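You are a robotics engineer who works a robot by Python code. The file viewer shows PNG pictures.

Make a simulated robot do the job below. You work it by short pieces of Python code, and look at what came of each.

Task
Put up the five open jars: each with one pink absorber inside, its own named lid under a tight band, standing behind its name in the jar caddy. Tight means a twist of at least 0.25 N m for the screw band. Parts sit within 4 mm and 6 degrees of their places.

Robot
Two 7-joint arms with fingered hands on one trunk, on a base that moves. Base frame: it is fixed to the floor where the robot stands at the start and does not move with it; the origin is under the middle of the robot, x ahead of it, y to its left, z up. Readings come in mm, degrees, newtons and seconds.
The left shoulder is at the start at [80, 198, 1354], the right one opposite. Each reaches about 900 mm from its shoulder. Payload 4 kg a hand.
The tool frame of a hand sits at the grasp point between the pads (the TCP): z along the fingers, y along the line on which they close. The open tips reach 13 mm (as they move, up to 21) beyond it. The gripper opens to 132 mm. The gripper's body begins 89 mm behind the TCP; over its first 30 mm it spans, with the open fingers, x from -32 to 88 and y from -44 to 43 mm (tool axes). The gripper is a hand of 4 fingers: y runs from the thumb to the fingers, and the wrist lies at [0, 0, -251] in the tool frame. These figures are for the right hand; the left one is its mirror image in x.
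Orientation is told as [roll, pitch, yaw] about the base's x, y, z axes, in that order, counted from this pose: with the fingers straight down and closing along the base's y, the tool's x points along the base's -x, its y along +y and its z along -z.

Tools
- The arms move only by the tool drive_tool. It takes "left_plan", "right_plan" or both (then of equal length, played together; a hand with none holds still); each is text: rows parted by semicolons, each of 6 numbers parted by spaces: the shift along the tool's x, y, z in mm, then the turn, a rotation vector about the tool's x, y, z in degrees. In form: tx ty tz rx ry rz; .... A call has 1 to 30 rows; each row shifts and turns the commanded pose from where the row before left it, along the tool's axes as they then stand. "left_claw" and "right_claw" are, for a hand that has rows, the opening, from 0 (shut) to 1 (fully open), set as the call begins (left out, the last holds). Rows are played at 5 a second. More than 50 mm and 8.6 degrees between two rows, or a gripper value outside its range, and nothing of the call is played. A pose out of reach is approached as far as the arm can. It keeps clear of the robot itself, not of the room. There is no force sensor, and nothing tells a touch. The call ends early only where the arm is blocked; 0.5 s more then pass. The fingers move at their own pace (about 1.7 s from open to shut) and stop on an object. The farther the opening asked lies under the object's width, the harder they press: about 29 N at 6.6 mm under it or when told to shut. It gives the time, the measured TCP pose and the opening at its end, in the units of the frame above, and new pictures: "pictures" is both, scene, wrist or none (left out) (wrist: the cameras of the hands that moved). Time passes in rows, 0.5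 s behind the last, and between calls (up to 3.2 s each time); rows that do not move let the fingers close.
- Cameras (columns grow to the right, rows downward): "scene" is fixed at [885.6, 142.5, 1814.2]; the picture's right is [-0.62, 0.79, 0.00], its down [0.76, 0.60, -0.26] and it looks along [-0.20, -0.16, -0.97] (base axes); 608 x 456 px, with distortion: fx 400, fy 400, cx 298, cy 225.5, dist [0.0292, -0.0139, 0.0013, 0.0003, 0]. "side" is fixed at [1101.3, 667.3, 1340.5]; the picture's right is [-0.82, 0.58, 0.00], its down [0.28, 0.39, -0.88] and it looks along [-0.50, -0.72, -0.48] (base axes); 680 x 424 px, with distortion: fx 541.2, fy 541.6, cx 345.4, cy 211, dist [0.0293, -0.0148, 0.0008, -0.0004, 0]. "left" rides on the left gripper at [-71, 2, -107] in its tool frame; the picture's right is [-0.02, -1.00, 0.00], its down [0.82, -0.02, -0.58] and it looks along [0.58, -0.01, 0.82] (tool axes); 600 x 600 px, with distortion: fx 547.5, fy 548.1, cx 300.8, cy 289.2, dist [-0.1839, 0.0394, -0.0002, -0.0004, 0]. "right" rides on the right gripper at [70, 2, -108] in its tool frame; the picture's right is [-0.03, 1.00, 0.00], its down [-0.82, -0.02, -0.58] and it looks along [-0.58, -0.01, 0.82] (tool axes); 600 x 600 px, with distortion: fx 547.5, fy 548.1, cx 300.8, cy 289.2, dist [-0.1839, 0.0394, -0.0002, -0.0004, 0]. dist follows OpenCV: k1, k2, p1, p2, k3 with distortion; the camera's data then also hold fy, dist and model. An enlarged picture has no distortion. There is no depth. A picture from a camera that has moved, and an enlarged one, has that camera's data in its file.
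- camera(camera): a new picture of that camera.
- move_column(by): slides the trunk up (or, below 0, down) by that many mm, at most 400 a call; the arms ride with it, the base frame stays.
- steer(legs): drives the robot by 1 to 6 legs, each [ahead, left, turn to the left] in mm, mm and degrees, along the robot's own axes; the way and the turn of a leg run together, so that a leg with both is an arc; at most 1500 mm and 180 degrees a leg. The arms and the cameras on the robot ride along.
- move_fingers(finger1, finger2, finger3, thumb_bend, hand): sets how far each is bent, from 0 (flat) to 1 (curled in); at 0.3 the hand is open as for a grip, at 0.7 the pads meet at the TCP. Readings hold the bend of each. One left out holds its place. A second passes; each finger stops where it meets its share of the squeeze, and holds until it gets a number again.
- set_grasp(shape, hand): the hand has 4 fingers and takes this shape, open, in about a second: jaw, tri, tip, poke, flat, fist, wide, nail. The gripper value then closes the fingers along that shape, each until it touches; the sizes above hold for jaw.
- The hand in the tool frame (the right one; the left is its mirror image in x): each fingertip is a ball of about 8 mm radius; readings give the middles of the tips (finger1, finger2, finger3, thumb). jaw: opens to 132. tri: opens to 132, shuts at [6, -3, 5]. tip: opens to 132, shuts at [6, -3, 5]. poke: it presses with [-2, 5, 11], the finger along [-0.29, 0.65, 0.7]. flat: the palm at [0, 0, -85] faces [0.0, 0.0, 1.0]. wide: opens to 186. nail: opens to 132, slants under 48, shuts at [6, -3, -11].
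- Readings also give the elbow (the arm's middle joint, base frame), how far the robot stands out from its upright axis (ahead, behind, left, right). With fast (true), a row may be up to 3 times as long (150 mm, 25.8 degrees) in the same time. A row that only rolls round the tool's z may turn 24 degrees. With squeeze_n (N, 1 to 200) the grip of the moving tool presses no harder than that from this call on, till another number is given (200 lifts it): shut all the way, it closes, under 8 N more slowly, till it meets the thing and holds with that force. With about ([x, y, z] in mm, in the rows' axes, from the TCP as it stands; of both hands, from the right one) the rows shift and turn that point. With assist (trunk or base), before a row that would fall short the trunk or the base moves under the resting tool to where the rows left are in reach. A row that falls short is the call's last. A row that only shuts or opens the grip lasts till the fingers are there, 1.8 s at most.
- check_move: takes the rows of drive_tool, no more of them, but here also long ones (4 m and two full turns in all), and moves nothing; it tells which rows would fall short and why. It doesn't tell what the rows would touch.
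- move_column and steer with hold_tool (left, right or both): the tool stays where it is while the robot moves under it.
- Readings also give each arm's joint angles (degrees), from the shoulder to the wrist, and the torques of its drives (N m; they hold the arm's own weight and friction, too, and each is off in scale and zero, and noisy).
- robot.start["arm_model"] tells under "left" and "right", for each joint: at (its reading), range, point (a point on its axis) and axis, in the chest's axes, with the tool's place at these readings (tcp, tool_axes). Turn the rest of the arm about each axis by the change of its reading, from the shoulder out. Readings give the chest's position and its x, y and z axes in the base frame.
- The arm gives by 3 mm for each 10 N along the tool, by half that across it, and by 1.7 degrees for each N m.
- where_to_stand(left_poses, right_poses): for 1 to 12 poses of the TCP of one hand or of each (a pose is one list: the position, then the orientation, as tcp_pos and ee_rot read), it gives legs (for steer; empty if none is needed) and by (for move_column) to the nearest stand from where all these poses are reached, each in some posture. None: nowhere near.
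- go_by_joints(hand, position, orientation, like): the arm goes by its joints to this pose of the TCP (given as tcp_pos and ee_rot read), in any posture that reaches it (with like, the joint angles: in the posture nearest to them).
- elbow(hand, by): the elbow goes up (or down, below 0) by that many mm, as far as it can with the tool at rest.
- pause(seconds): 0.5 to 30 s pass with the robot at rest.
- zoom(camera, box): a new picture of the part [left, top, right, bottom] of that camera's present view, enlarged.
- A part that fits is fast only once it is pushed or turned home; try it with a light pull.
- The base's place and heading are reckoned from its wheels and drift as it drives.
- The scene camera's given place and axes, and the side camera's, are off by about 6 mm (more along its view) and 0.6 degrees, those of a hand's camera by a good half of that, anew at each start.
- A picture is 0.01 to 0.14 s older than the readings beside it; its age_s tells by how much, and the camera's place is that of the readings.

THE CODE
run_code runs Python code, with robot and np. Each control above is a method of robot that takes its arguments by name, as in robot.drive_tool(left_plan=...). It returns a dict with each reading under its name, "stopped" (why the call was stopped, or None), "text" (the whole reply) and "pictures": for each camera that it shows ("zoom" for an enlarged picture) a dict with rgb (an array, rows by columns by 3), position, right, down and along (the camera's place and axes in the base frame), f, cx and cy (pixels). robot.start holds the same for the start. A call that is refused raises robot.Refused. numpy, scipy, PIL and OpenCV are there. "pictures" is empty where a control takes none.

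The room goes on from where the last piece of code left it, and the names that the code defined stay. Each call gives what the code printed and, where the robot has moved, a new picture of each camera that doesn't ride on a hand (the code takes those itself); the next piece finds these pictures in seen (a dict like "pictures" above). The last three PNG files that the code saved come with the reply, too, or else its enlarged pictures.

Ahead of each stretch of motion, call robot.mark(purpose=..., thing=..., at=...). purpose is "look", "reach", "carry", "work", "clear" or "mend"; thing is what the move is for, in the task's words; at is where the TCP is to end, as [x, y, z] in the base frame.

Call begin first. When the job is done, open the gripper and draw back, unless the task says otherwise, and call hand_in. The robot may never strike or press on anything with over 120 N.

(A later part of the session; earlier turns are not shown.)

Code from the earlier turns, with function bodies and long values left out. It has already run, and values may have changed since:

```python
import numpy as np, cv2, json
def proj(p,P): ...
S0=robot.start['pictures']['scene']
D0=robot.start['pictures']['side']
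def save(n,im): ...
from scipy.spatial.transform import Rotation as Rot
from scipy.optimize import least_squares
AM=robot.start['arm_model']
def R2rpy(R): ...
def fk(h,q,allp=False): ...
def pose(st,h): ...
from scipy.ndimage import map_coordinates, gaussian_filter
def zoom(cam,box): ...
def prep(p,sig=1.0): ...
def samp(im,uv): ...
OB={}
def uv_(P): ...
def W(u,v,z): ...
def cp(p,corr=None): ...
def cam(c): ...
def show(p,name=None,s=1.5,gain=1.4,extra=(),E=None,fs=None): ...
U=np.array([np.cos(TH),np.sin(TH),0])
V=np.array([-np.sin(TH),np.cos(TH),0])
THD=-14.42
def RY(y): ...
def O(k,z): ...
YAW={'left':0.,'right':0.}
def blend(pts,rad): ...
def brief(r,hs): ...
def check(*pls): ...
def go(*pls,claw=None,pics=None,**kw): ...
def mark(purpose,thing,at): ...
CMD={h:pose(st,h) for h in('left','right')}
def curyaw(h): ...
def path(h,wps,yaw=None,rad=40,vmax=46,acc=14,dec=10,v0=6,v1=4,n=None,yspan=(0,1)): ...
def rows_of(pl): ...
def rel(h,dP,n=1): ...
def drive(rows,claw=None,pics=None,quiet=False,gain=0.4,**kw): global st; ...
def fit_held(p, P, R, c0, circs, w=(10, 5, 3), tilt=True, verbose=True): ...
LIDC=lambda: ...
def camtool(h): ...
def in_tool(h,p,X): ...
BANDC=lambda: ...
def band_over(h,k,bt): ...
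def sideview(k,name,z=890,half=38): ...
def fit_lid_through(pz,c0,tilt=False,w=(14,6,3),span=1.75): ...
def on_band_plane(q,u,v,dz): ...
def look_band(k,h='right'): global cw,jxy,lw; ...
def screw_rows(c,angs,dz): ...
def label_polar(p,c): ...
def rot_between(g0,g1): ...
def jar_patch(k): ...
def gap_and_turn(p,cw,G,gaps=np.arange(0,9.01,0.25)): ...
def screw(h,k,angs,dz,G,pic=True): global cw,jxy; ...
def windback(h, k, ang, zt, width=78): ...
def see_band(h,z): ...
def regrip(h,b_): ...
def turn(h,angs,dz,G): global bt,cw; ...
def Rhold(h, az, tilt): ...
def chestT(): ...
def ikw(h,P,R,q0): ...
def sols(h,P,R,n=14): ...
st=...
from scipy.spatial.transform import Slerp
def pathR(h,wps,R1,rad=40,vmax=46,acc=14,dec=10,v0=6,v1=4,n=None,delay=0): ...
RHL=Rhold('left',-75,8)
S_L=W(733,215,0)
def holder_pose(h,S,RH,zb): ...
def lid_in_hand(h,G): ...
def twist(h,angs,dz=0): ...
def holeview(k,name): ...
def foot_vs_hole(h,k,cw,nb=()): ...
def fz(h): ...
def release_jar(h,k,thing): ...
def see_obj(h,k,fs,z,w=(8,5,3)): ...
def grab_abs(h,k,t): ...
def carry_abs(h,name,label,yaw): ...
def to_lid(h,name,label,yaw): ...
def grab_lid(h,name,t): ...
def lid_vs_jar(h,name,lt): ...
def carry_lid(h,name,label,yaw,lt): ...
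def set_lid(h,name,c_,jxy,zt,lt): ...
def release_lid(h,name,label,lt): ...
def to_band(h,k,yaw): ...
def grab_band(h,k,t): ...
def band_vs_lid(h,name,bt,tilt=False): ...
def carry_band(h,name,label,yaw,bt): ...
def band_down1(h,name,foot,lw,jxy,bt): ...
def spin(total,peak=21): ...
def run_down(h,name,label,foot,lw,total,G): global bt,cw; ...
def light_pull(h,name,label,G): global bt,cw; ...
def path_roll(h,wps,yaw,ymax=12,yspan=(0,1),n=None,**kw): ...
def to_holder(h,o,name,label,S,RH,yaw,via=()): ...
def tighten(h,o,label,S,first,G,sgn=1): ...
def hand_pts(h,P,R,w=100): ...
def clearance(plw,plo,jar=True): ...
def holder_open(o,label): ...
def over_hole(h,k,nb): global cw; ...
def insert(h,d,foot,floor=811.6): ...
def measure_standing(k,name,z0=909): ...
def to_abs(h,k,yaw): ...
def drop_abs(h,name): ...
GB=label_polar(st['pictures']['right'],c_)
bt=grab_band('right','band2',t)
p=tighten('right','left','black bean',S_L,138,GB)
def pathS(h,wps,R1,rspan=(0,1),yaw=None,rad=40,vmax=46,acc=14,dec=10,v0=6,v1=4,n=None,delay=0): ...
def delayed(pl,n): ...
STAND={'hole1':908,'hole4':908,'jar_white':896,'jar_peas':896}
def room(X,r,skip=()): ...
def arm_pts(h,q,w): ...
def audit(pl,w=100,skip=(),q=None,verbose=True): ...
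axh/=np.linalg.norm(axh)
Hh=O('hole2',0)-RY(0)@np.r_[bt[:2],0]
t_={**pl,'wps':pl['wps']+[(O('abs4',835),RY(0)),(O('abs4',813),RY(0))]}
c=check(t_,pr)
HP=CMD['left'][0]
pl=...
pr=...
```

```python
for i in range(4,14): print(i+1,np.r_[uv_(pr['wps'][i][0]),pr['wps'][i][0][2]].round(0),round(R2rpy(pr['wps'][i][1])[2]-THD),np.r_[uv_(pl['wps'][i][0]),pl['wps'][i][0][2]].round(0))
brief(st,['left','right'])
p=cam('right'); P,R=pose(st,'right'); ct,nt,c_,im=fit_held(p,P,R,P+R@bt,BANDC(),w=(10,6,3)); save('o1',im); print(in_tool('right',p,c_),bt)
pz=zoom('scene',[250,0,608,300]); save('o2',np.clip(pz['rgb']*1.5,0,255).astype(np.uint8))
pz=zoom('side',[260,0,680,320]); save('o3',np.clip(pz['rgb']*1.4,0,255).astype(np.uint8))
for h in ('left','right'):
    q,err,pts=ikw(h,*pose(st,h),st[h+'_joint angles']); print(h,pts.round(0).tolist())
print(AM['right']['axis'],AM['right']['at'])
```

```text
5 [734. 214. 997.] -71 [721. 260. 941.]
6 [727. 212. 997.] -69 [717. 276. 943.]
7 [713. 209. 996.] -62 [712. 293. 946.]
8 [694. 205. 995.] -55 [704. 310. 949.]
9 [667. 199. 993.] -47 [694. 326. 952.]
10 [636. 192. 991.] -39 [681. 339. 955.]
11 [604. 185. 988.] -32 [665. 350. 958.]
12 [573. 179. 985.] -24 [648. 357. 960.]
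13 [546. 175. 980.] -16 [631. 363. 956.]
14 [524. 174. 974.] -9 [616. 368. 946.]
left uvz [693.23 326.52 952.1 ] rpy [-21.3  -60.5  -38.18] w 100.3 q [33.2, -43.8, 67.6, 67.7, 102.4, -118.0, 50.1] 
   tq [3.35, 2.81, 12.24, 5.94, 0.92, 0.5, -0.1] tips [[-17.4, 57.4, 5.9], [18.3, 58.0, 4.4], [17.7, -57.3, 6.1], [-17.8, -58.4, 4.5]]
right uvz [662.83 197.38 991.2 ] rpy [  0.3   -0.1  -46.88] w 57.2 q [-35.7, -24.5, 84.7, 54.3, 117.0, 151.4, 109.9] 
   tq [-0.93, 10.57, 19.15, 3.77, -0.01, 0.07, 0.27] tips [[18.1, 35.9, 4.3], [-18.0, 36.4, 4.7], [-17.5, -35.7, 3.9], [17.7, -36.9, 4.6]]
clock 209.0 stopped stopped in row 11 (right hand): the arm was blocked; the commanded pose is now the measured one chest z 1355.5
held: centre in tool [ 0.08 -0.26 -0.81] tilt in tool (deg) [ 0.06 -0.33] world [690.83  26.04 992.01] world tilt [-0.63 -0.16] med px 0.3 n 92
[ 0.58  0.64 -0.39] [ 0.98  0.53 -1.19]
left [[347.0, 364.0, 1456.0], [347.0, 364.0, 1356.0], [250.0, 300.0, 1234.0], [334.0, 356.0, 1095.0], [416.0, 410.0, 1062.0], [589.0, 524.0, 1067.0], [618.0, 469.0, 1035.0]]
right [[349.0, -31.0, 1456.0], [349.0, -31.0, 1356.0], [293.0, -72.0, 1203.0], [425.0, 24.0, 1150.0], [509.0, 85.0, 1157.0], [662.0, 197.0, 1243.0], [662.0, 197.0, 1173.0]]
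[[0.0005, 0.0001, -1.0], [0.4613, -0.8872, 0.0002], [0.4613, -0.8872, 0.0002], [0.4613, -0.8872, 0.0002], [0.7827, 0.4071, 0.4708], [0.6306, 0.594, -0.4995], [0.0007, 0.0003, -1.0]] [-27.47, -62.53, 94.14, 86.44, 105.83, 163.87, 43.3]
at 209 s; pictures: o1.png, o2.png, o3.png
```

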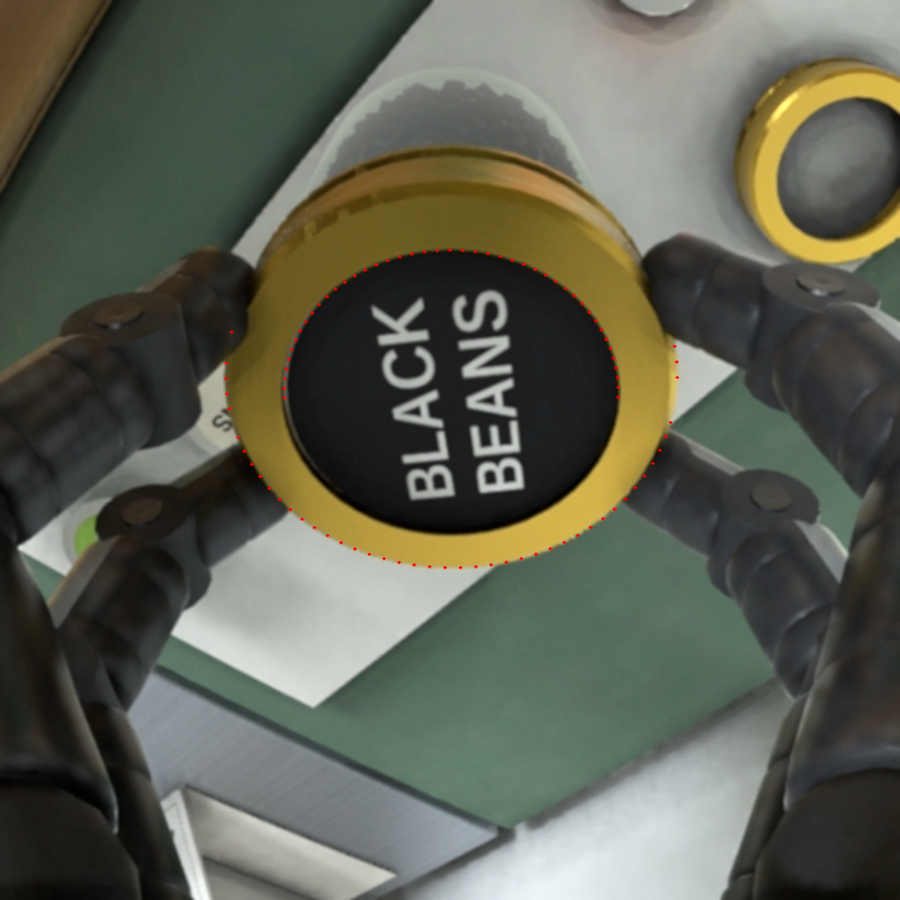

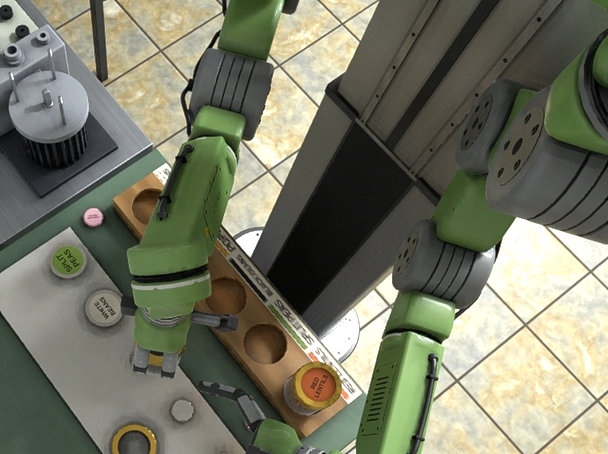

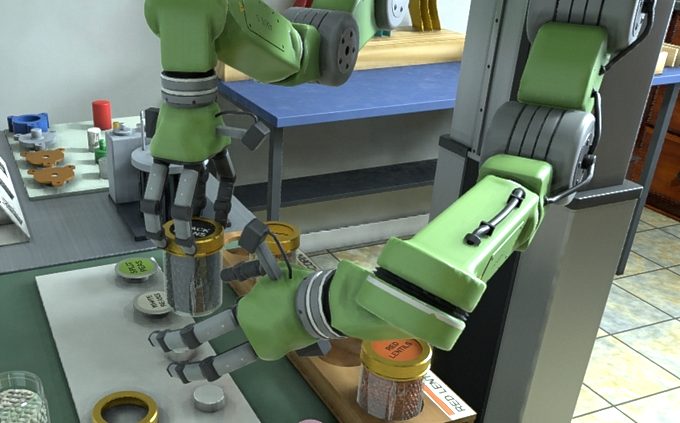

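```python
YAW['left']=-38; YAW['right']=-47
def feas(h,P,R,q0,j2s=np.arange(-66,70,4.)):
    # postures of the arm (by joint 2) that reach this pose near q0's wrist branch
    c,A=chestT(); Pt=A.T@(P-c); Rt=A.T@R; lo,hi=np.array(AM[h]['range']).T; out=[]
    for j2 in j2s:
        def f(x):
            q=np.r_[x[0],j2,x[1:]]; T,Rr=fk(h,q); return np.r_[T-Pt,200*Rot.from_matrix(Rr.T@Rt).as_rotvec()]
        x0=np.clip(np.r_[q0[0],q0[2:]],np.r_[lo[0],lo[2:]]+1,np.r_[hi[0],hi[2:]]-1)
        s=least_squares(f,x0,bounds=(np.r_[lo[0],lo[2:]],np.r_[hi[0],hi[2:]]),max_nfev=40)
        if np.linalg.norm(s.fun)<0.5: out.append(np.r_[s.x[0],j2,s.x[1:]])
    return np.array(out)
q0=np.array(st['right_joint angles'])
for u,v,z in ((663,197,991),(636,192,991),(604,185,988),(573,179,985),(630,190,970),(590,183,955),(550,178,948),(498,175,943)):
    F=feas('right',W(u,v,z),RY(-30),q0,np.arange(-66,10,4.))
    print((u,v,z),F[0].round(0) if len(F) else None,F[-1].round(0) if len(F) else None)
```

```text
(663, 197, 991) [-36. -26.  89.  49. 121. 147.  97.] [-36. -22.  80.  58. 112. 157.  88.]
(636, 192, 991) [-38. -34.  92.  54. 120. 147.  98.] [-38. -30.  84.  62. 113. 156.  91.]
(604, 185, 988) [-40. -42.  92.  63. 119. 149.  99.] [-40. -38.  86.  69. 112. 157.  92.]
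(573, 179, 985) [-43. -50.  93.  70. 119. 149. 102.] [-43. -46.  87.  75. 113. 156.  96.]
(630, 190, 970) [-38. -38.  95.  52. 127. 138. 105.] [-38. -26.  71.  73. 107. 162.  86.]
(590, 183, 955) [-41. -46.  90.  65. 127. 139. 108.] [-41. -34.  70.  81. 111. 159.  92.]
(550, 178, 948) [-46. -58.  95.  69. 131. 133. 117.] [-46. -38.  64.  91. 107. 163.  93.]
(498, 175, 943) [-54. -66.  91.  80. 131. 133. 125.] [-54. -46.  64.  98. 111. 158. 105.]
at 209 s; pictures: none, as the robot has not moved
```

```python
bt=np.array([0.7,0.6,-0.8])
Hh=O('hole2',0)-RY(0)@np.r_[bt[:2],0]
pr=path('right',[W(625,189,955),Hh+50*U+[0,0,946],Hh+[0,0,942.5]],yaw=0,rad=[35,30],vmax=22,acc=5,dec=4,v0=4,v1=2,yspan=(0.0,0.8))
audit(pr,60)
mark('carry','black bean jar to its place in the jar caddy',O('hole2',908))
go(pr,pics='wrist')
d,footz=over_hole('right','hole2',('hole3',))
```

```text
right n 12 end q [-54. -60.  83.  85. 127. 139.  91.] err 0.0 {'hole1': (31, 9)}
right meas-cmd [ 0.74 -1.51  2.3 ] [-0.12 -0.07  0.22]
right uvz [498.62 172.61 944.8 ] rpy [-0.1  -0.1   0.22] w 56.7 q [-53.6, -59.4, 82.0, 86.7, 125.4, 140.7, 89.2] 
   tq [-0.47, 4.19, 16.27, 3.89, -0.05, 0.24, 0.13] tips [[18.1, 35.9, 4.3], [-18.0, 36.4, 4.7], [-17.5, -35.7, 3.9], [19.7, -36.1, 5.1]]
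clock 211.9 stopped None chest z 1355.4
right rows 12 err [ 0.74 -1.51  2.3 ]
held: centre in tool [0.01 1.02 0.54] tilt in tool (deg) [-0.07 -0.46] world [526.14  43.99 944.26] world tilt [-0.12 -0.34] med px 0.24 n 95
held seen at [526.66  44.13] shift [0.52 0.15] [('held:side', 25, 0.09), ('held:near', 24, 0.08)]
hole shift [0.83 0.17] med 0.12 foot - hole [ 1.19 -1.3 ] foot z 845.7594293613129
at 212 s; pictures: scene, side, o1.png
```

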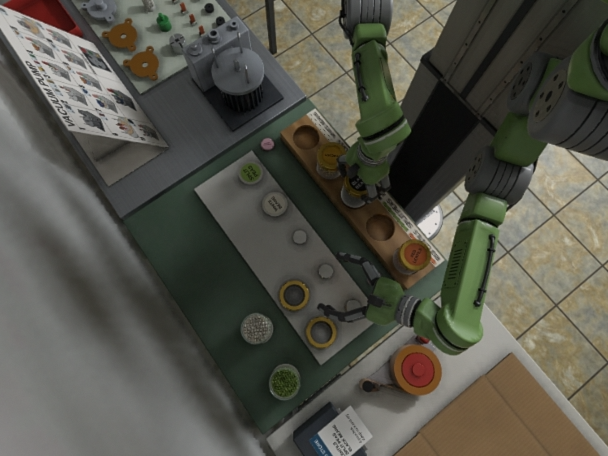

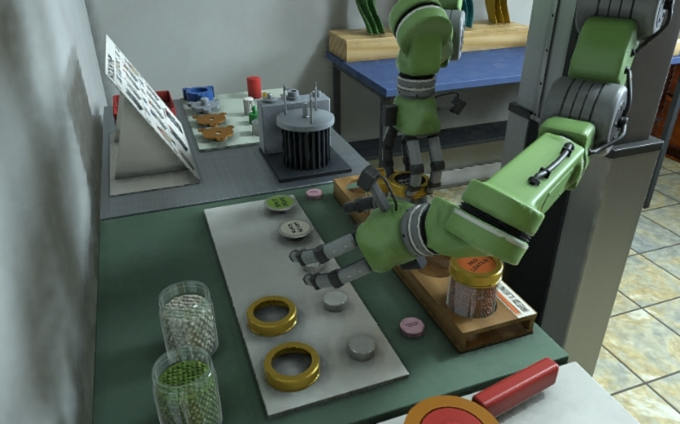

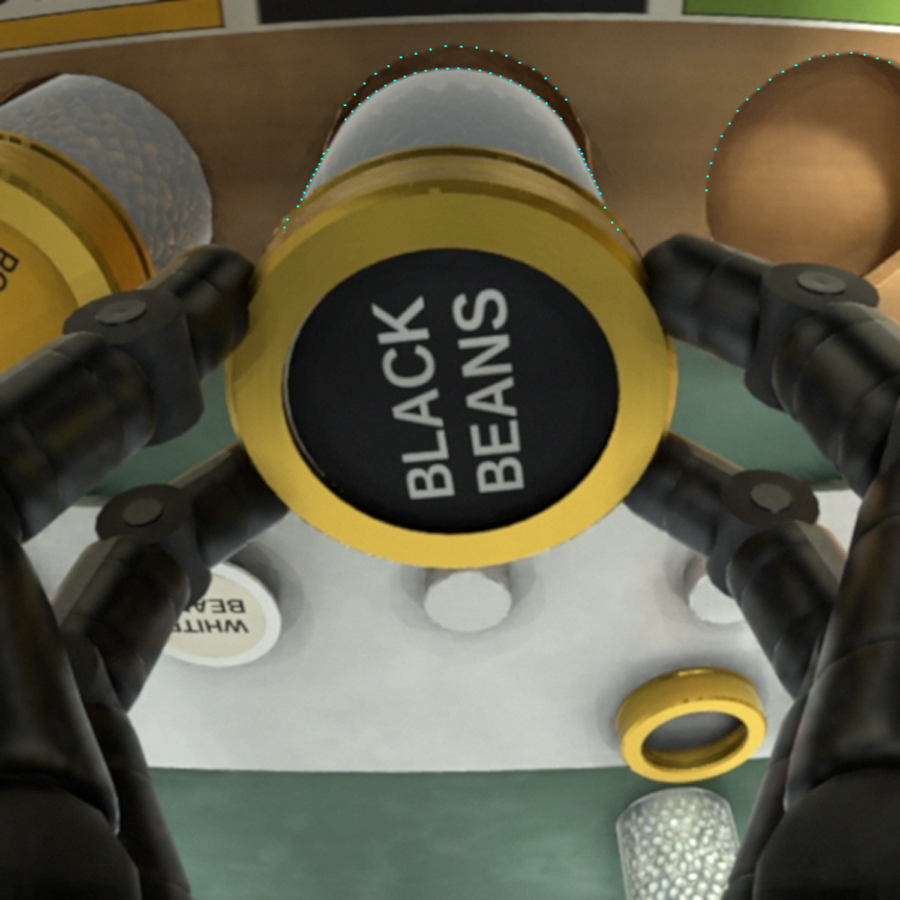

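```python
insert('right',d,footz,floor=809.7)
```

```text
entered: give 0.2 dtq [-1.32 -1.39 -2.84 -0.31  0.1  -0.1   0.08]
right meas-cmd [ 2.92  2.83 21.41] [ 0.41 -0.99 -0.16]
right uvz [498.76 177.7  926.9 ] rpy [ 0.6  -0.9  -0.08] w 57.4 q [-54.1, -55.8, 76.3, 87.6, 128.1, 136.8, 92.7] 
   tq [-0.8, -5.98, -8.55, -5.24, 0.27, -0.12, 0.24] tips [[18.8, 34.5, 4.1], [-17.8, 35.1, 2.6], [-18.1, -36.5, 4.3], [20.8, -37.3, 3.3]]
clock 214.4 stopped None chest z 1355.6
down: give 20.0 dtq [ -0.33 -10.17 -24.82  -9.13   0.32  -0.36   0.11]
held: centre in tool [ 2.32 -1.12 -3.8 ] tilt in tool (deg) [-0.78  1.27] world [524.7   47.37 930.65] world tilt [0.05 0.67] med px 0.33 n 96
at 214 s; pictures: scene, side, o1.png
```

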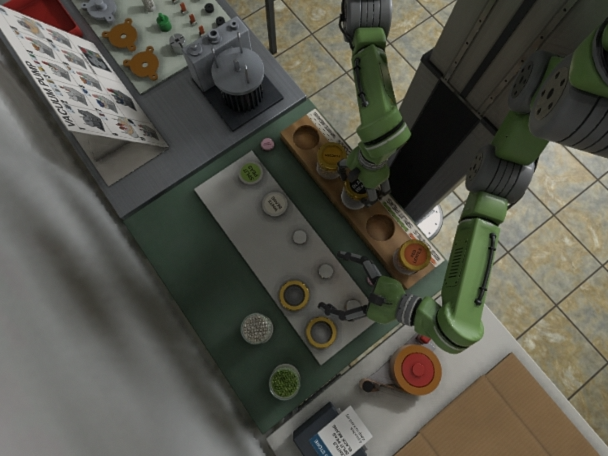

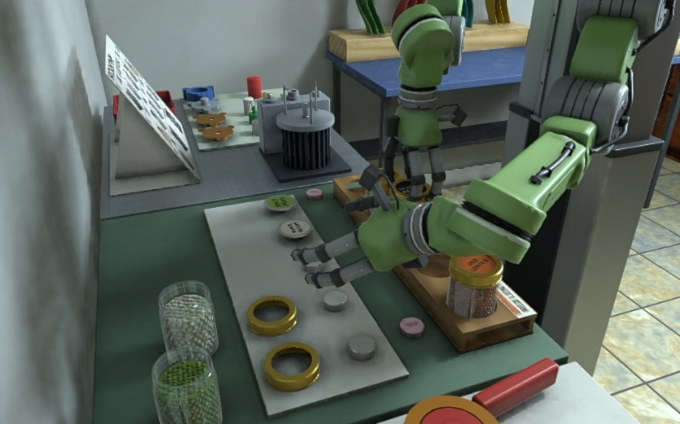

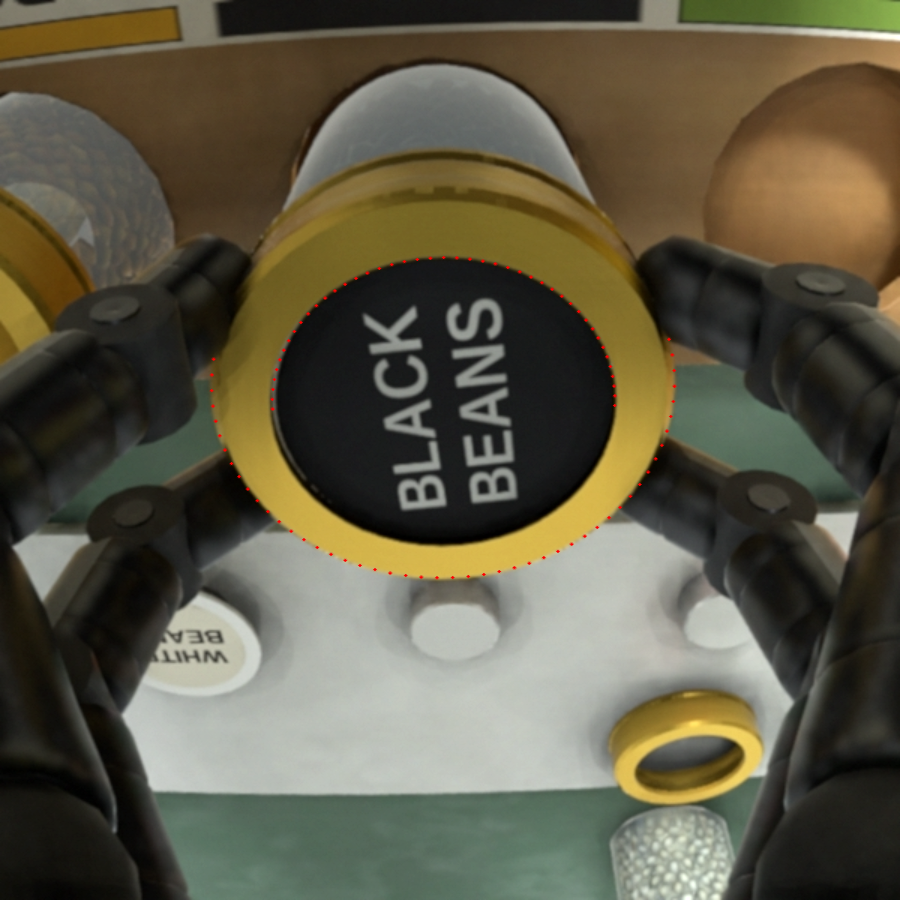

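```python
p=st['pictures']['right']; P,R=pose(st,'right'); ct,nt,cw,im=fit_held(p,P,R,P+R@np.array([2.3,-1.1,-3.8]),BANDC(),w=(8,5,3))
dd=foot_vs_hole('right','hole2',cw,('hole3',)); print('hole - foot in UV',uv_(dd))
pz=zoom('right',[170,0,420,170]); save('o2',np.clip(pz['rgb']*1.6,0,255).astype(np.uint8))
u,v=proj(cp(S0),O('hole2',850))[0]; pz=zoom('scene',[u-60,v-55,u+60,v+55]); save('o3',np.clip(pz['rgb']*1.8,0,255).astype(np.uint8))
print(st['text'])
```

```text
held: centre in tool [ 2.31 -1.12 -3.78] tilt in tool (deg) [-0.76  1.25] world [524.72  47.37 930.63] world tilt [0.02 0.67] med px 0.36 n 96
held seen at [524.74  46.42] shift [ 0.02 -0.95] [('held:side', 27, 0.16), ('held:near', 24, 0.08)]
hole shift [ 0.61 -0.55] med 0.3 foot - hole [-0.5   1.71] foot z 832.1280707617072
hole - foot in UV [ 0.91 -1.54]
clock: 214.4
left_tcp_pos: [750.6, 144.7, 953.4]
left_ee_rot: [-21.0, -60.7, -52.9]
left_grip_width: 100.3
left_shape: jaw
left_bend: [0.4, 0.4, 0.4, 0.4]
left_fingertips: [[-17.4, 57.4, 5.9], [18.3, 58.0, 4.4], [17.7, -57.3, 6.1], [-17.8, -58.4, 4.5]]
left_joint angles: [33.2, -43.6, 67.5, 67.5, 102.4, -117.9, 49.9]
left_joint torques: [0.45, 3.47, 10.77, 5.85, 0.96, 0.45, 0.02]
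left_elbow: [412.2, 261.5, 1095.5]
right_tcp_pos: [527.3, 47.9, 926.9]
right_ee_rot: [0.6, -0.9, -14.5]
right_grip_width: 57.4
right_shape: jaw
right_bend: [0.54, 0.54, 0.53, 0.51]
right_fingertips: [[18.8, 34.5, 4.1], [-17.8, 35.1, 2.6], [-18.1, -36.5, 4.3], [20.8, -37.3, 3.3]]
right_joint angles: [-54.1, -55.8, 76.3, 87.6, 128.1, 136.8, 92.7]
right_joint torques: [-0.8, -5.98, -8.55, -5.24, 0.27, -0.12, 0.24]
right_elbow: [294.6, -146.0, 1118.1]
right joints allow a turn about the tool's z of: [100.0, -270.0]
trunk travel left (down, up): [-765.0, 75.0]
robot x, y, heading: [300.6, 93.7, -14.2]
stands out: [494.0, 275.0, 406.0, 396.0]
chest position: [297.2, 94.7, 1355.6]
chest axes: [[0.9698, -0.2439, 0.0019], [0.2439, 0.9698, 0.0006], [-0.002, -0.0001, 1.0]]
at 214 s; pictures: o1.png, o2.png, o3.png
```

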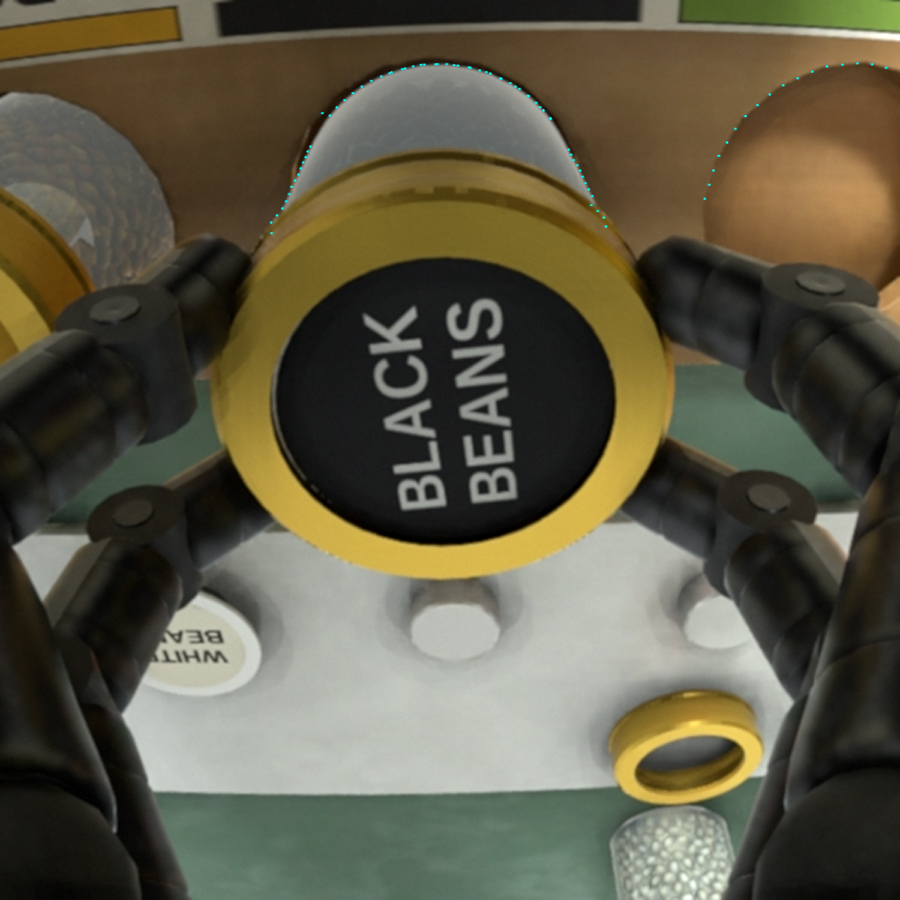

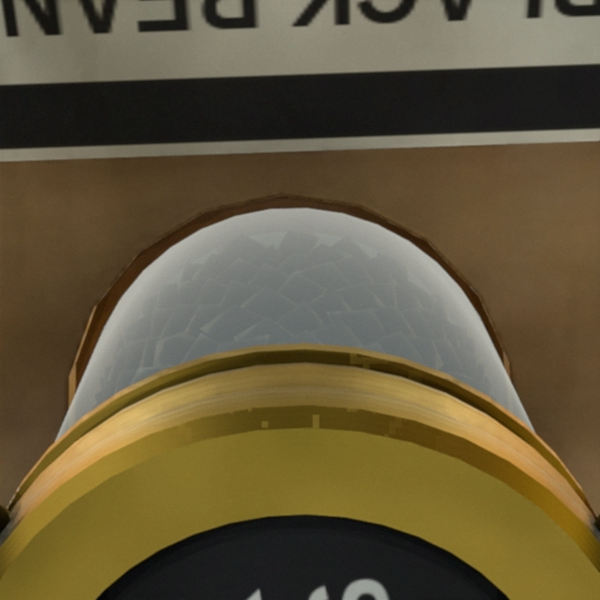

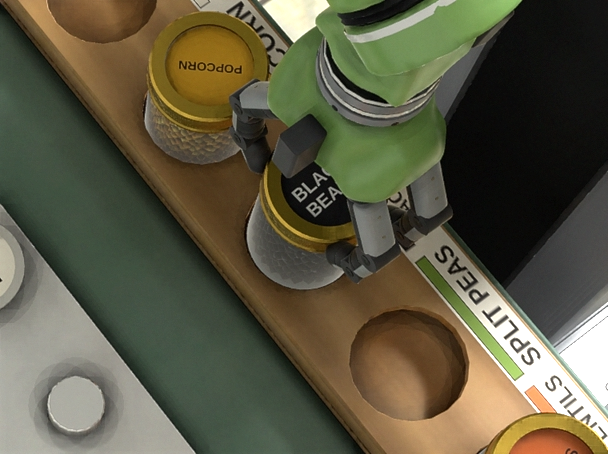

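```python
mark('mend','black bean jar caught at the edge of its hole',O('hole2',930))
sh=-1.1*V+0.4*U
rows=rel('right',[0,0,9])+rel('right',[0,0,8])+rel('right',np.array([0,0,5.])+0.5*sh)+rel('right',np.array([0,0,2.])+0.5*sh)
drive({'right':rows},pics='wrist',gain=0)
p=st['pictures']['right']; P,R=pose(st,'right'); camtool('right'); ct,nt,cw,im=fit_held(p,P,R,P+R@np.array([1.5,0,-3]),BANDC(),w=(12,6,3)); bt=in_tool('right',p,cw); print(bt)
dd=foot_vs_hole('right','hole2',cw,('hole3',)); print('hole - foot in UV',uv_(dd))
pz=zoom('right',[170,0,420,170]); save('o2',np.clip(pz['rgb']*1.6,0,255).astype(np.uint8))
```

```text
right meas-cmd [ 1.8   1.79 -0.29] [ 0.58 -0.31 -0.07]
right uvz [498.34 175.32 929.2 ] rpy [ 0.6  -0.2   0.02] w 56.9 q [-53.8, -57.0, 76.9, 88.6, 127.7, 137.9, 91.7] 
   tq [0.55, 3.04, 16.38, 4.25, -0.84, 0.33, 0.13] tips [[17.5, 36.0, 3.4], [-17.6, 36.2, 4.0], [-18.3, -36.3, 4.7], [21.1, -35.9, 4.1]]
clock 215.6 stopped None chest z 1354.2
held: centre in tool [ 2.79  0.41 -1.89] tilt in tool (deg) [-0.14  1.09] world [523.68  46.77 931.08] world tilt [0.06 0.49] med px 0.25 n 97
[ 1.28  0.33 -2.08]
held seen at [523.9   46.03] shift [ 0.22 -0.74] [('held:side', 26, 0.15), ('held:near', 24, 0.05)]
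hole shift [-0.09 -0.77] med 0.23 foot - hole [-0.63  1.54] foot z 832.5837422274296
hole - foot in UV [ 1.   -1.33]
at 216 s; pictures: scene, side, o1.png, o2.png
```

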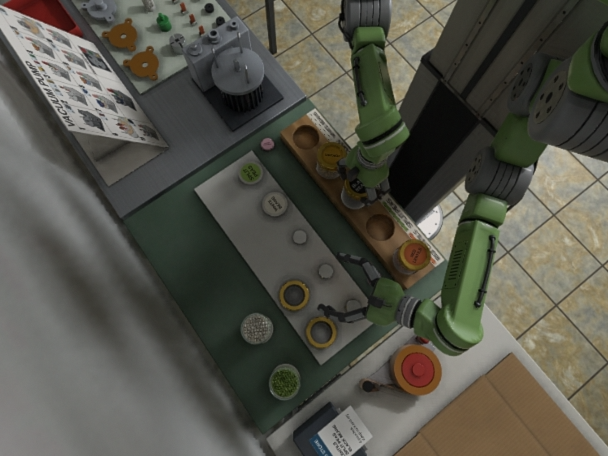

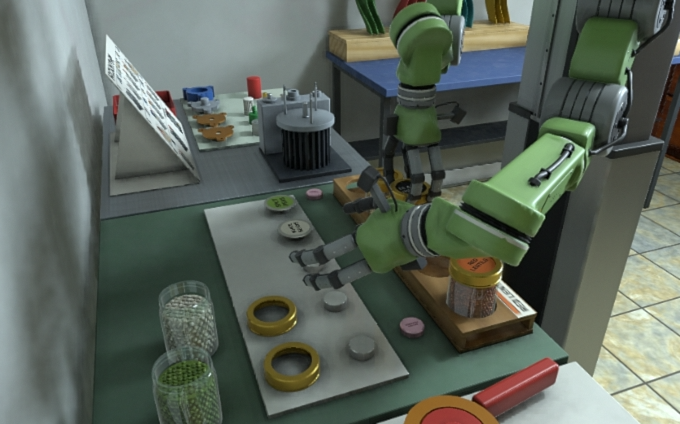

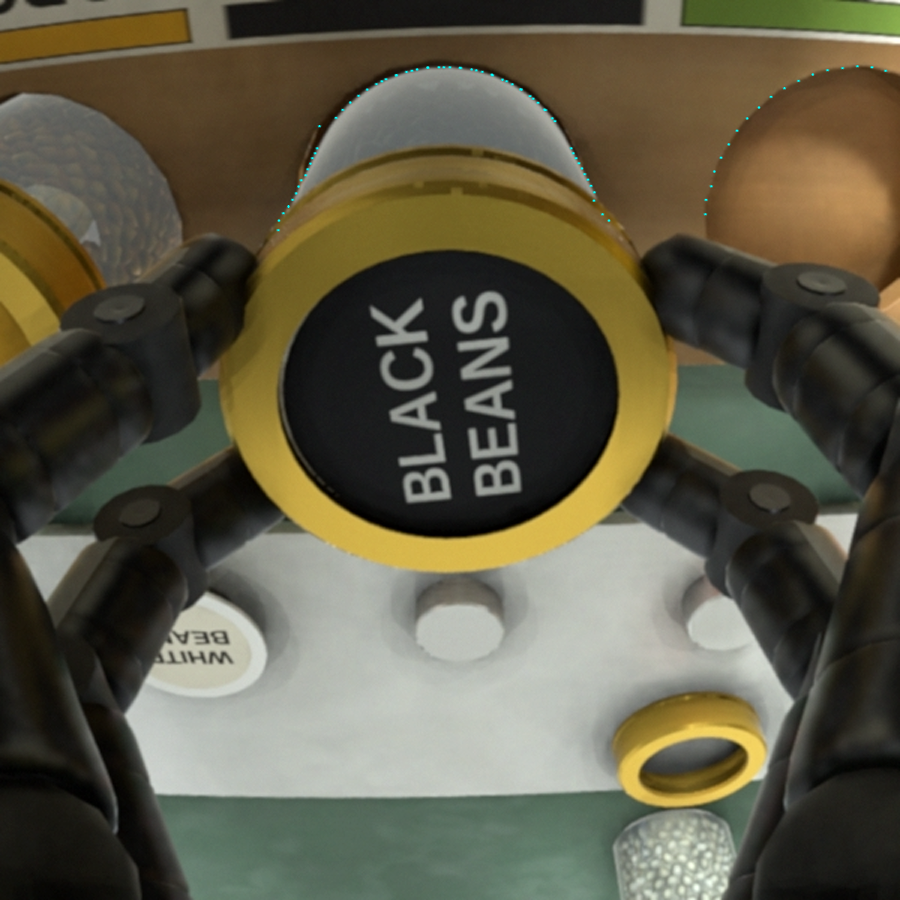

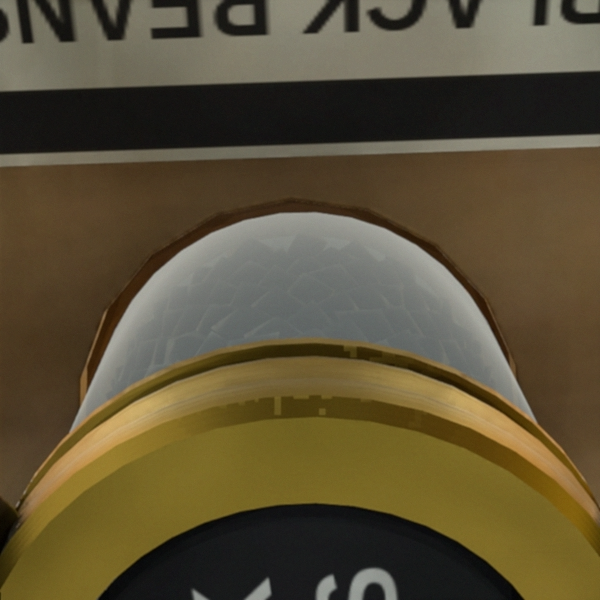

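```python
def gap_fit(h,k,cw,name='o2'):
    # jar's foot against the hole's own edge, from one enlarged picture
    p=cam(h); u,v=proj(cp(p),O(k,838))[0]; d=cp(p)['position']-O(k,838); az=np.arctan2(d[1],d[0])
    un,vn=proj(cp(p),O(k,838)+36.6*np.array([np.cos(az),np.sin(az),0]))[0]
    pz=zoom(h,[un-115,max(0,vn-50),un+115,max(0,vn-50)+160]); q=cp(pz); im=prep(pz)
    foot=cw[2]-98.5; cj=O(k,0)[:2].copy(); ch=cj.copy()
    # radial profiles on the plane of the caddy top
    ts=az+np.radians(np.arange(-72,72.1,3)); rr=np.arange(29,42,0.05)
    X=np.stack([OB[k][0]+rr[None]*np.cos(ts)[:,None],OB[k][1]+rr[None]*np.sin(ts)[:,None],np.full((len(ts),len(rr)),838.2)],-1)
    uv=proj(q,X.reshape(-1,3)).reshape(len(ts),len(rr),2); G_=samp(im,uv)
    return pz,ts,rr,G_,uv,az
pz,ts,rr,G_,uv,az=gap_fit('right','hole2',cw)
save('o1',np.clip(cv2.resize(G_.astype(np.float32),(780,735),interpolation=cv2.INTER_NEAREST)*2.2,0,255).astype(np.uint8))
save('o2',np.clip(pz['rgb']*1.9,0,255).astype(np.uint8))
print(G_[24,::8].round(0).tolist())
```

```text
[[141.0, 143.0, 140.0], [142.0, 143.0, 141.0], [142.0, 143.0, 141.0], [143.0, 145.0, 142.0], [144.0, 145.0, 143.0], [145.0, 146.0, 144.0], [146.0, 148.0, 145.0], [147.0, 149.0, 146.0], [149.0, 150.0, 147.0], [151.0, 151.0, 148.0], [154.0, 154.0, 150.0], [155.0, 156.0, 152.0], [157.0, 157.0, 153.0], [158.0, 158.0, 154.0], [160.0, 160.0, 155.0], [161.0, 161.0, 157.0], [162.0, 162.0, 158.0], [128.0, 121.0, 114.0], [101.0, 85.0, 65.0], [102.0, 85.0, 62.0], [99.0, 82.0, 60.0], [100.0, 85.0, 62.0], [109.0, 96.0, 74.0], [111.0, 97.0, 77.0], [111.0, 98.0, 77.0], [111.0, 98.0, 77.0], [111.0, 98.0, 77.0], [111.0, 98.0, 77.0], [111.0, 97.0, 77.0], [112.0, 97.0, 78.0], [112.0, 97.0, 77.0], [111.0, 97.0, 77.0], [110.0, 97.0, 78.0]]
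at 216 s; pictures: o1.png, o2.png
```

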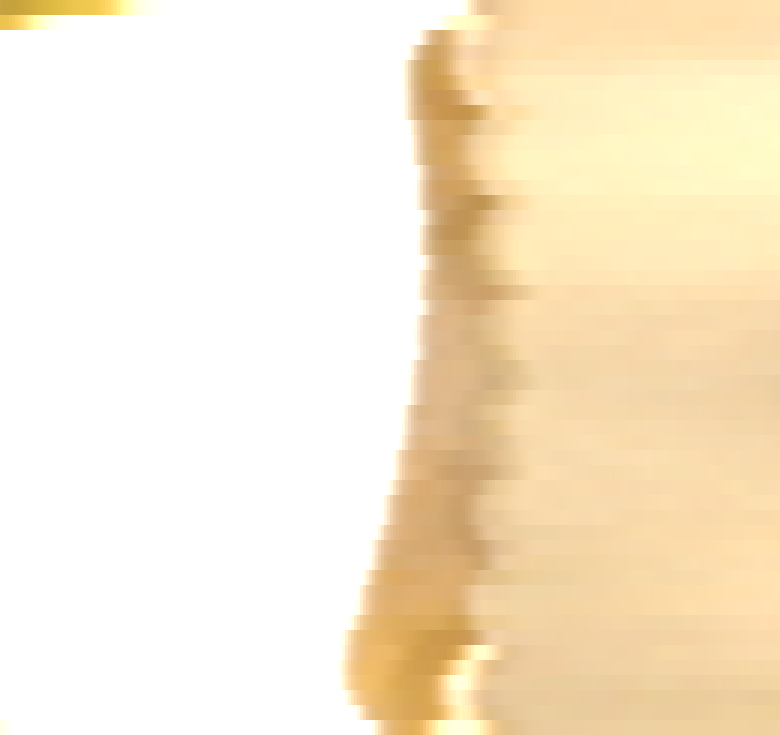

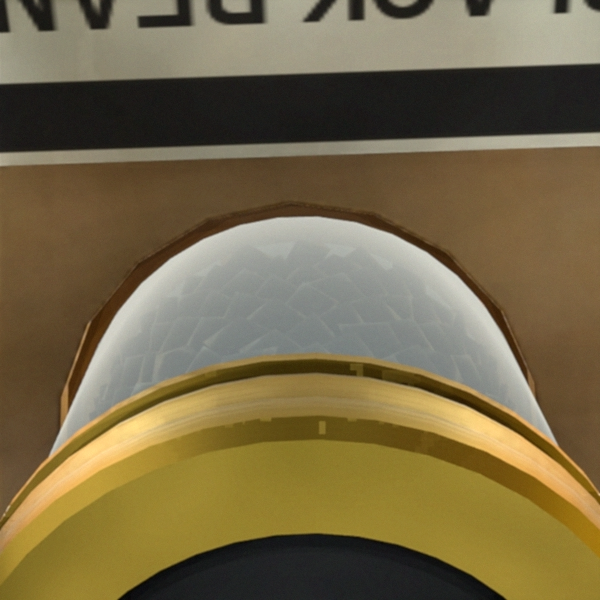

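```python
def gap_offset(h,k,name='o2',foot=833):
    pz,ts,rr,G_,uv,az=gap_fit(h,k,np.array([0,0,foot+98.5]))
    blue=G_[...,2]-0.6*G_[...,0]; g=-np.gradient(gaussian_filter(blue,(0,2)),axis=1); m=(rr>31.5)&(rr<39.5)
    rj=rr[m][g[:,m].argmax(1)]; a=ts-az; ok=np.abs(a)<np.radians(58)
    # the hole's outer edge: first place outside the jar where the wood is as light as the top
    lum=G_[...,1]; top=np.median(lum[:,rr>40.5],axis=1); rh=np.full(len(ts),np.nan)
    for i in range(len(ts)):
        mm=(rr>rj[i]+0.5)&(rr<40); dv=np.abs(lum[i]-top[i]); 
        if not mm.any(): continue
        big=np.where(mm&(dv>max(3.0,0.5*dv[mm].max())))[0]
        if len(big): rh[i]=rr[big[-1]]
    im=np.clip(pz['rgb']*1.9,0,255).astype(np.uint8).copy()
    for i in np.where(ok)[0]:
        for r_,c_ in ((rj[i],(255,0,0)),(rh[i],(0,255,255))):
            if np.isfinite(r_): u,v=uv[i,np.abs(rr-r_).argmin()]; cv2.circle(im,(int(u*16),int(v*16)),20,c_,-1,cv2.LINE_AA,4)
    save(name,im)
    q=cp(pz); C=q['position']; E_=np.stack([np.cos(ts),np.sin(ts)],1); okh=ok&np.isfinite(rh)
    hc=least_squares(lambda x:(rh-37.05-E_@x)[okh],[0,0],loss='cauchy',f_scale=0.25).x
    Xp=np.c_[OB[k]+rj[:,None]*E_,np.full(len(ts),838.2)]
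    def f(x):
        # least distance of each ray from the jar's outline (rounded foot, straight body)
        dist=[]
        for z,r in [(foot+2.5,34.6)]+[(foot+zz_,35.03) for zz_ in (5,10,20,30,45)]:
            Y_=C[:2]+(Xp[:,:2]-C[:2])*((C[2]-z)/(C[2]-838.2)); dist.append(np.linalg.norm(Y_-OB[k]-x,axis=1)-r)
        return np.min(dist,0)[ok]
    s=least_squares(f,[0,0],loss='cauchy',f_scale=0.2); off=s.x-hc
    print('foot - hole in UV',uv_(off).round(2),'hole shift',hc.round(2),'res',np.median(np.abs(s.fun)).round(2),np.median(np.abs((rh-37.05-E_@hc)[okh])).round(2))
    return off
off=gap_offset('right','hole2','o3',832.6)
h='right'; P0_,R0_=CMD[h]; dR=Rot.from_rotvec(np.radians([1.0,-0.18,0])).as_matrix()
half=Rot.from_rotvec(np.radians([0.5,-0.09,0])).as_matrix()
pl_=dict(h=h,wps=[(P0_+[1.2,0.2,2.0],half@R0_),(P0_+[2.2,0.3,4.0],dR@R0_)],yaw=YAW[h])
drive({h:rows_of(pl_)},pics='wrist',gain=0)
p=st['pictures'][h]; P,R=pose(st,h); camtool(h); ct,nt,cw,im=fit_held(p,P,R,P+R@bt,BANDC(),w=(8,5,3)); bt=in_tool(h,p,cw); print(bt)
off=gap_offset('right','hole2','o2',cw[2]-98.5)
```

```text
foot - hole in UV [-0.49  0.66] hole shift [-0.13  0.  ] res 0.05 0.16
right meas-cmd [-0.8  -0.41 -4.49] [ 0.09 -0.16 -0.07]
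right uvz [498.42 173.38 929.  ] rpy [ 1.1  -0.1   0.02] w 56.9 q [-52.8, -57.2, 76.5, 89.3, 128.5, 137.5, 91.1] 
   tq [-0.99, 5.94, 20.6, 5.72, -0.14, 0.27, 0.17] tips [[17.6, 36.0, 4.8], [-17.6, 36.2, 4.0], [-18.3, -36.3, 4.7], [21.1, -35.9, 4.1]]
clock 216.5 stopped None chest z 1355.3
held: centre in tool [ 2.51  0.11 -1.75] tilt in tool (deg) [-0.18  1.75] world [523.48  44.5  930.75] world tilt [0.24 0.61] med px 0.24 n 96
[ 1.28  0.4  -1.72]
foot - hole in UV [-0.46  0.62] hole shift [-0.7  -2.43] res 0.06 0.18
at 216 s; pictures: scene, side, o3.png, o2.png
```

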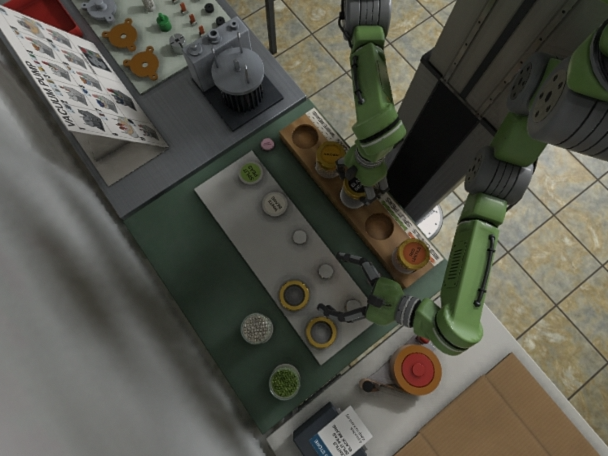

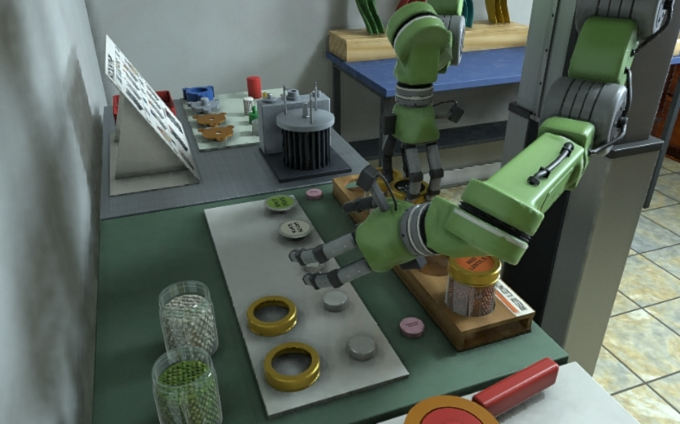

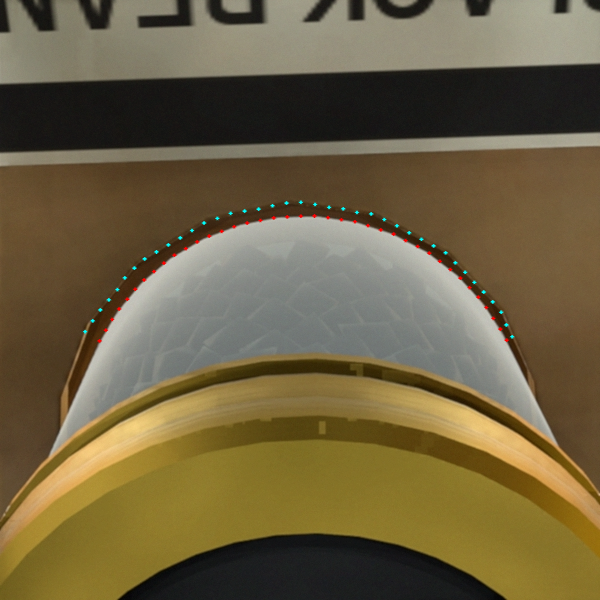

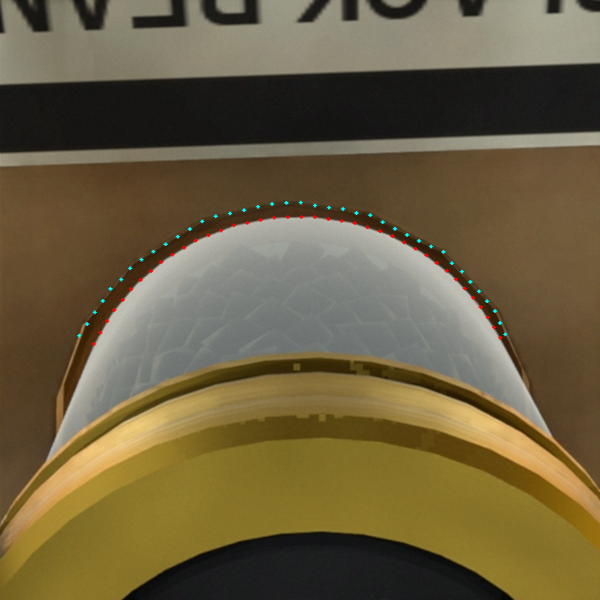

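```python
u,v=proj(cp(D0),O('hole3',830))[0]; pz=zoom('side',[u-130,v-100,u+130,v+100]); save('o1',np.clip(pz['rgb']*1.7,0,255).astype(np.uint8))
u,v=proj(cp(S0),O('hole2',840))[0]; pz=zoom('scene',[u-100,v-100,u+100,v+100]); im=show(pz,None,s=1.5,gain=1.7,fs=['hole%d:top'%i for i in range(5)]); save('o2',im)
measure_standing('hole4','o3'); measure_standing('hole1','o4')
show(st['pictures']['right'],'o3',fs=['hole%d:top'%i for i in range(5)])
```

```text
hole4 band centre - hole [ 2.54 -2.55] band top z 913.6 []
hole1 band centre - hole [ 0.72 -2.82] band top z 908.4 [0.2, 0.37, 0.38]
at 216 s; pictures: o2.png, o4.png, o3.png
```

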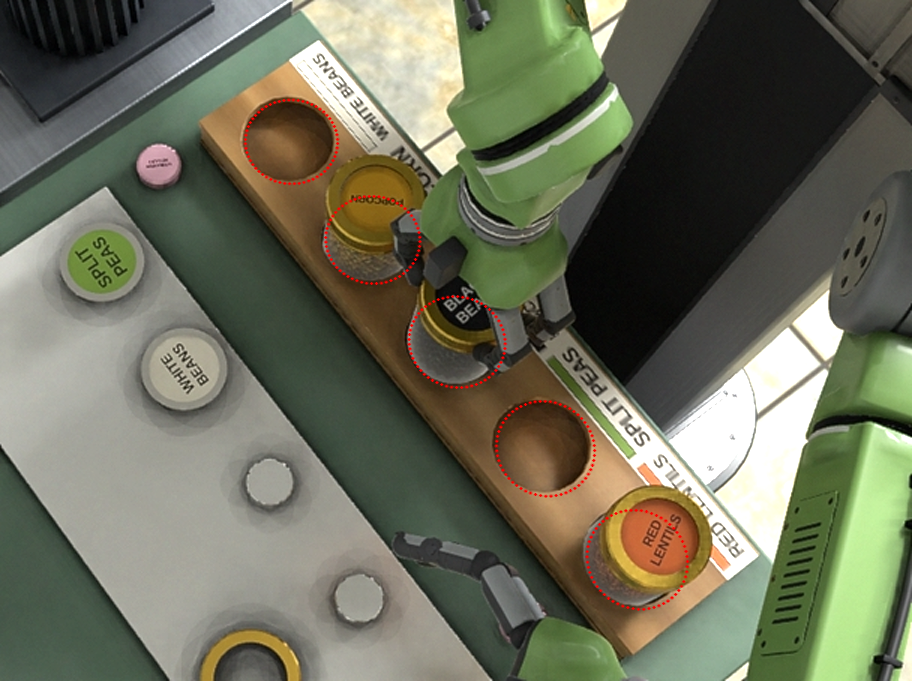

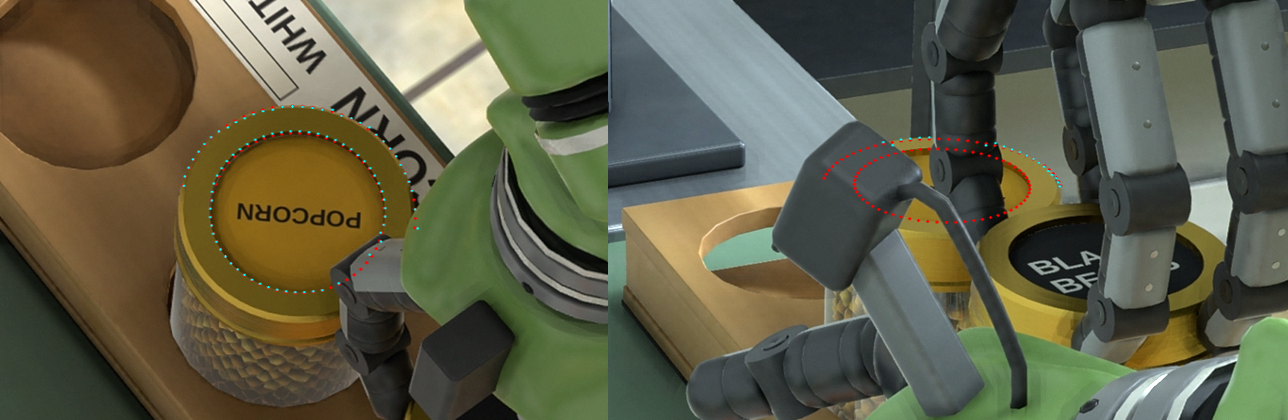

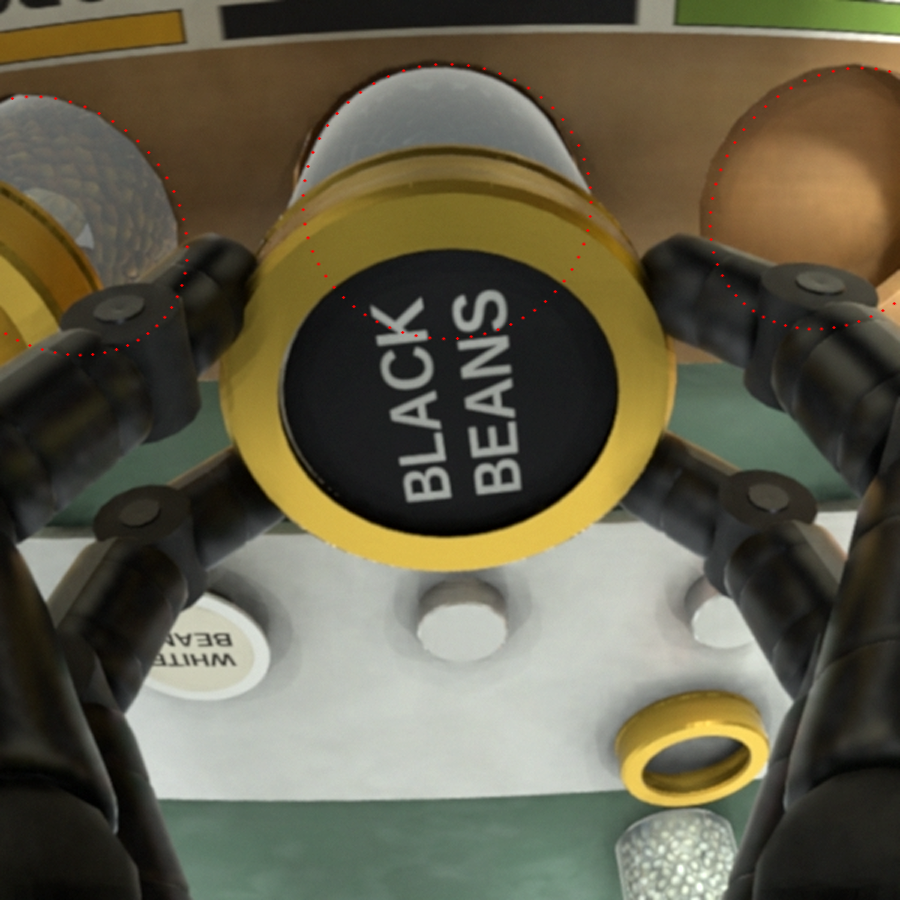

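```python
h='right'; p=st['pictures'][h]; GB0=label_polar(p,np.r_[cw[:2],cw[2]-2.2])
rows=rel(h,[0,0,-4.0])+rel(h,[0,0,-3.0])+screw_rows(bt,[3,4,3],0.5)
drive({h:rows},pics='wrist',gain=0); YAW[h]-=10
p=st['pictures'][h]; P,R=pose(st,h); camtool(h); ct,nt,cw,im=fit_held(p,P,R,P+R@bt,BANDC(),w=(8,5,3)); bt=in_tool(h,p,cw); print(bt)
print('jar turned',rot_between(GB0,label_polar(p,np.r_[cw[:2],cw[2]-2.2])))
off=gap_offset('right','hole2','o2',cw[2]-98.5); show(p,'o3',fs=['hole%d:top'%i for i in range(5)])
```

```text
right meas-cmd [-0.86 -0.43  3.81] [-0.13 -0.17  2.53]
right uvz [498.28 173.14 929.8 ] rpy [ 0.9   0.   -7.38] w 57.0 q [-53.0, -55.5, 74.9, 89.8, 127.3, 139.0, 97.7] 
   tq [1.1, 3.64, 13.3, 2.97, -0.08, 0.74, 1.52] tips [[17.5, 35.4, 3.9], [-17.6, 36.2, 4.0], [-18.3, -36.3, 4.7], [20.5, -36.6, 4.5]]
clock 217.8 stopped None chest z 1355.8
held: centre in tool [ 1.9   0.47 -1.29] tilt in tool (deg) [-0.04  1.67] world [524.1   44.72 931.1 ] world tilt [0.32 0.7 ] med px 0.26 n 96
[ 1.04  0.37 -2.18]
jar turned (np.float64(-1.5), 0.99)
foot - hole in UV [-0.41  0.92] hole shift [-0.72 -2.87] res 0.05 0.14
at 218 s; pictures: scene, side, o2.png, o3.png
```

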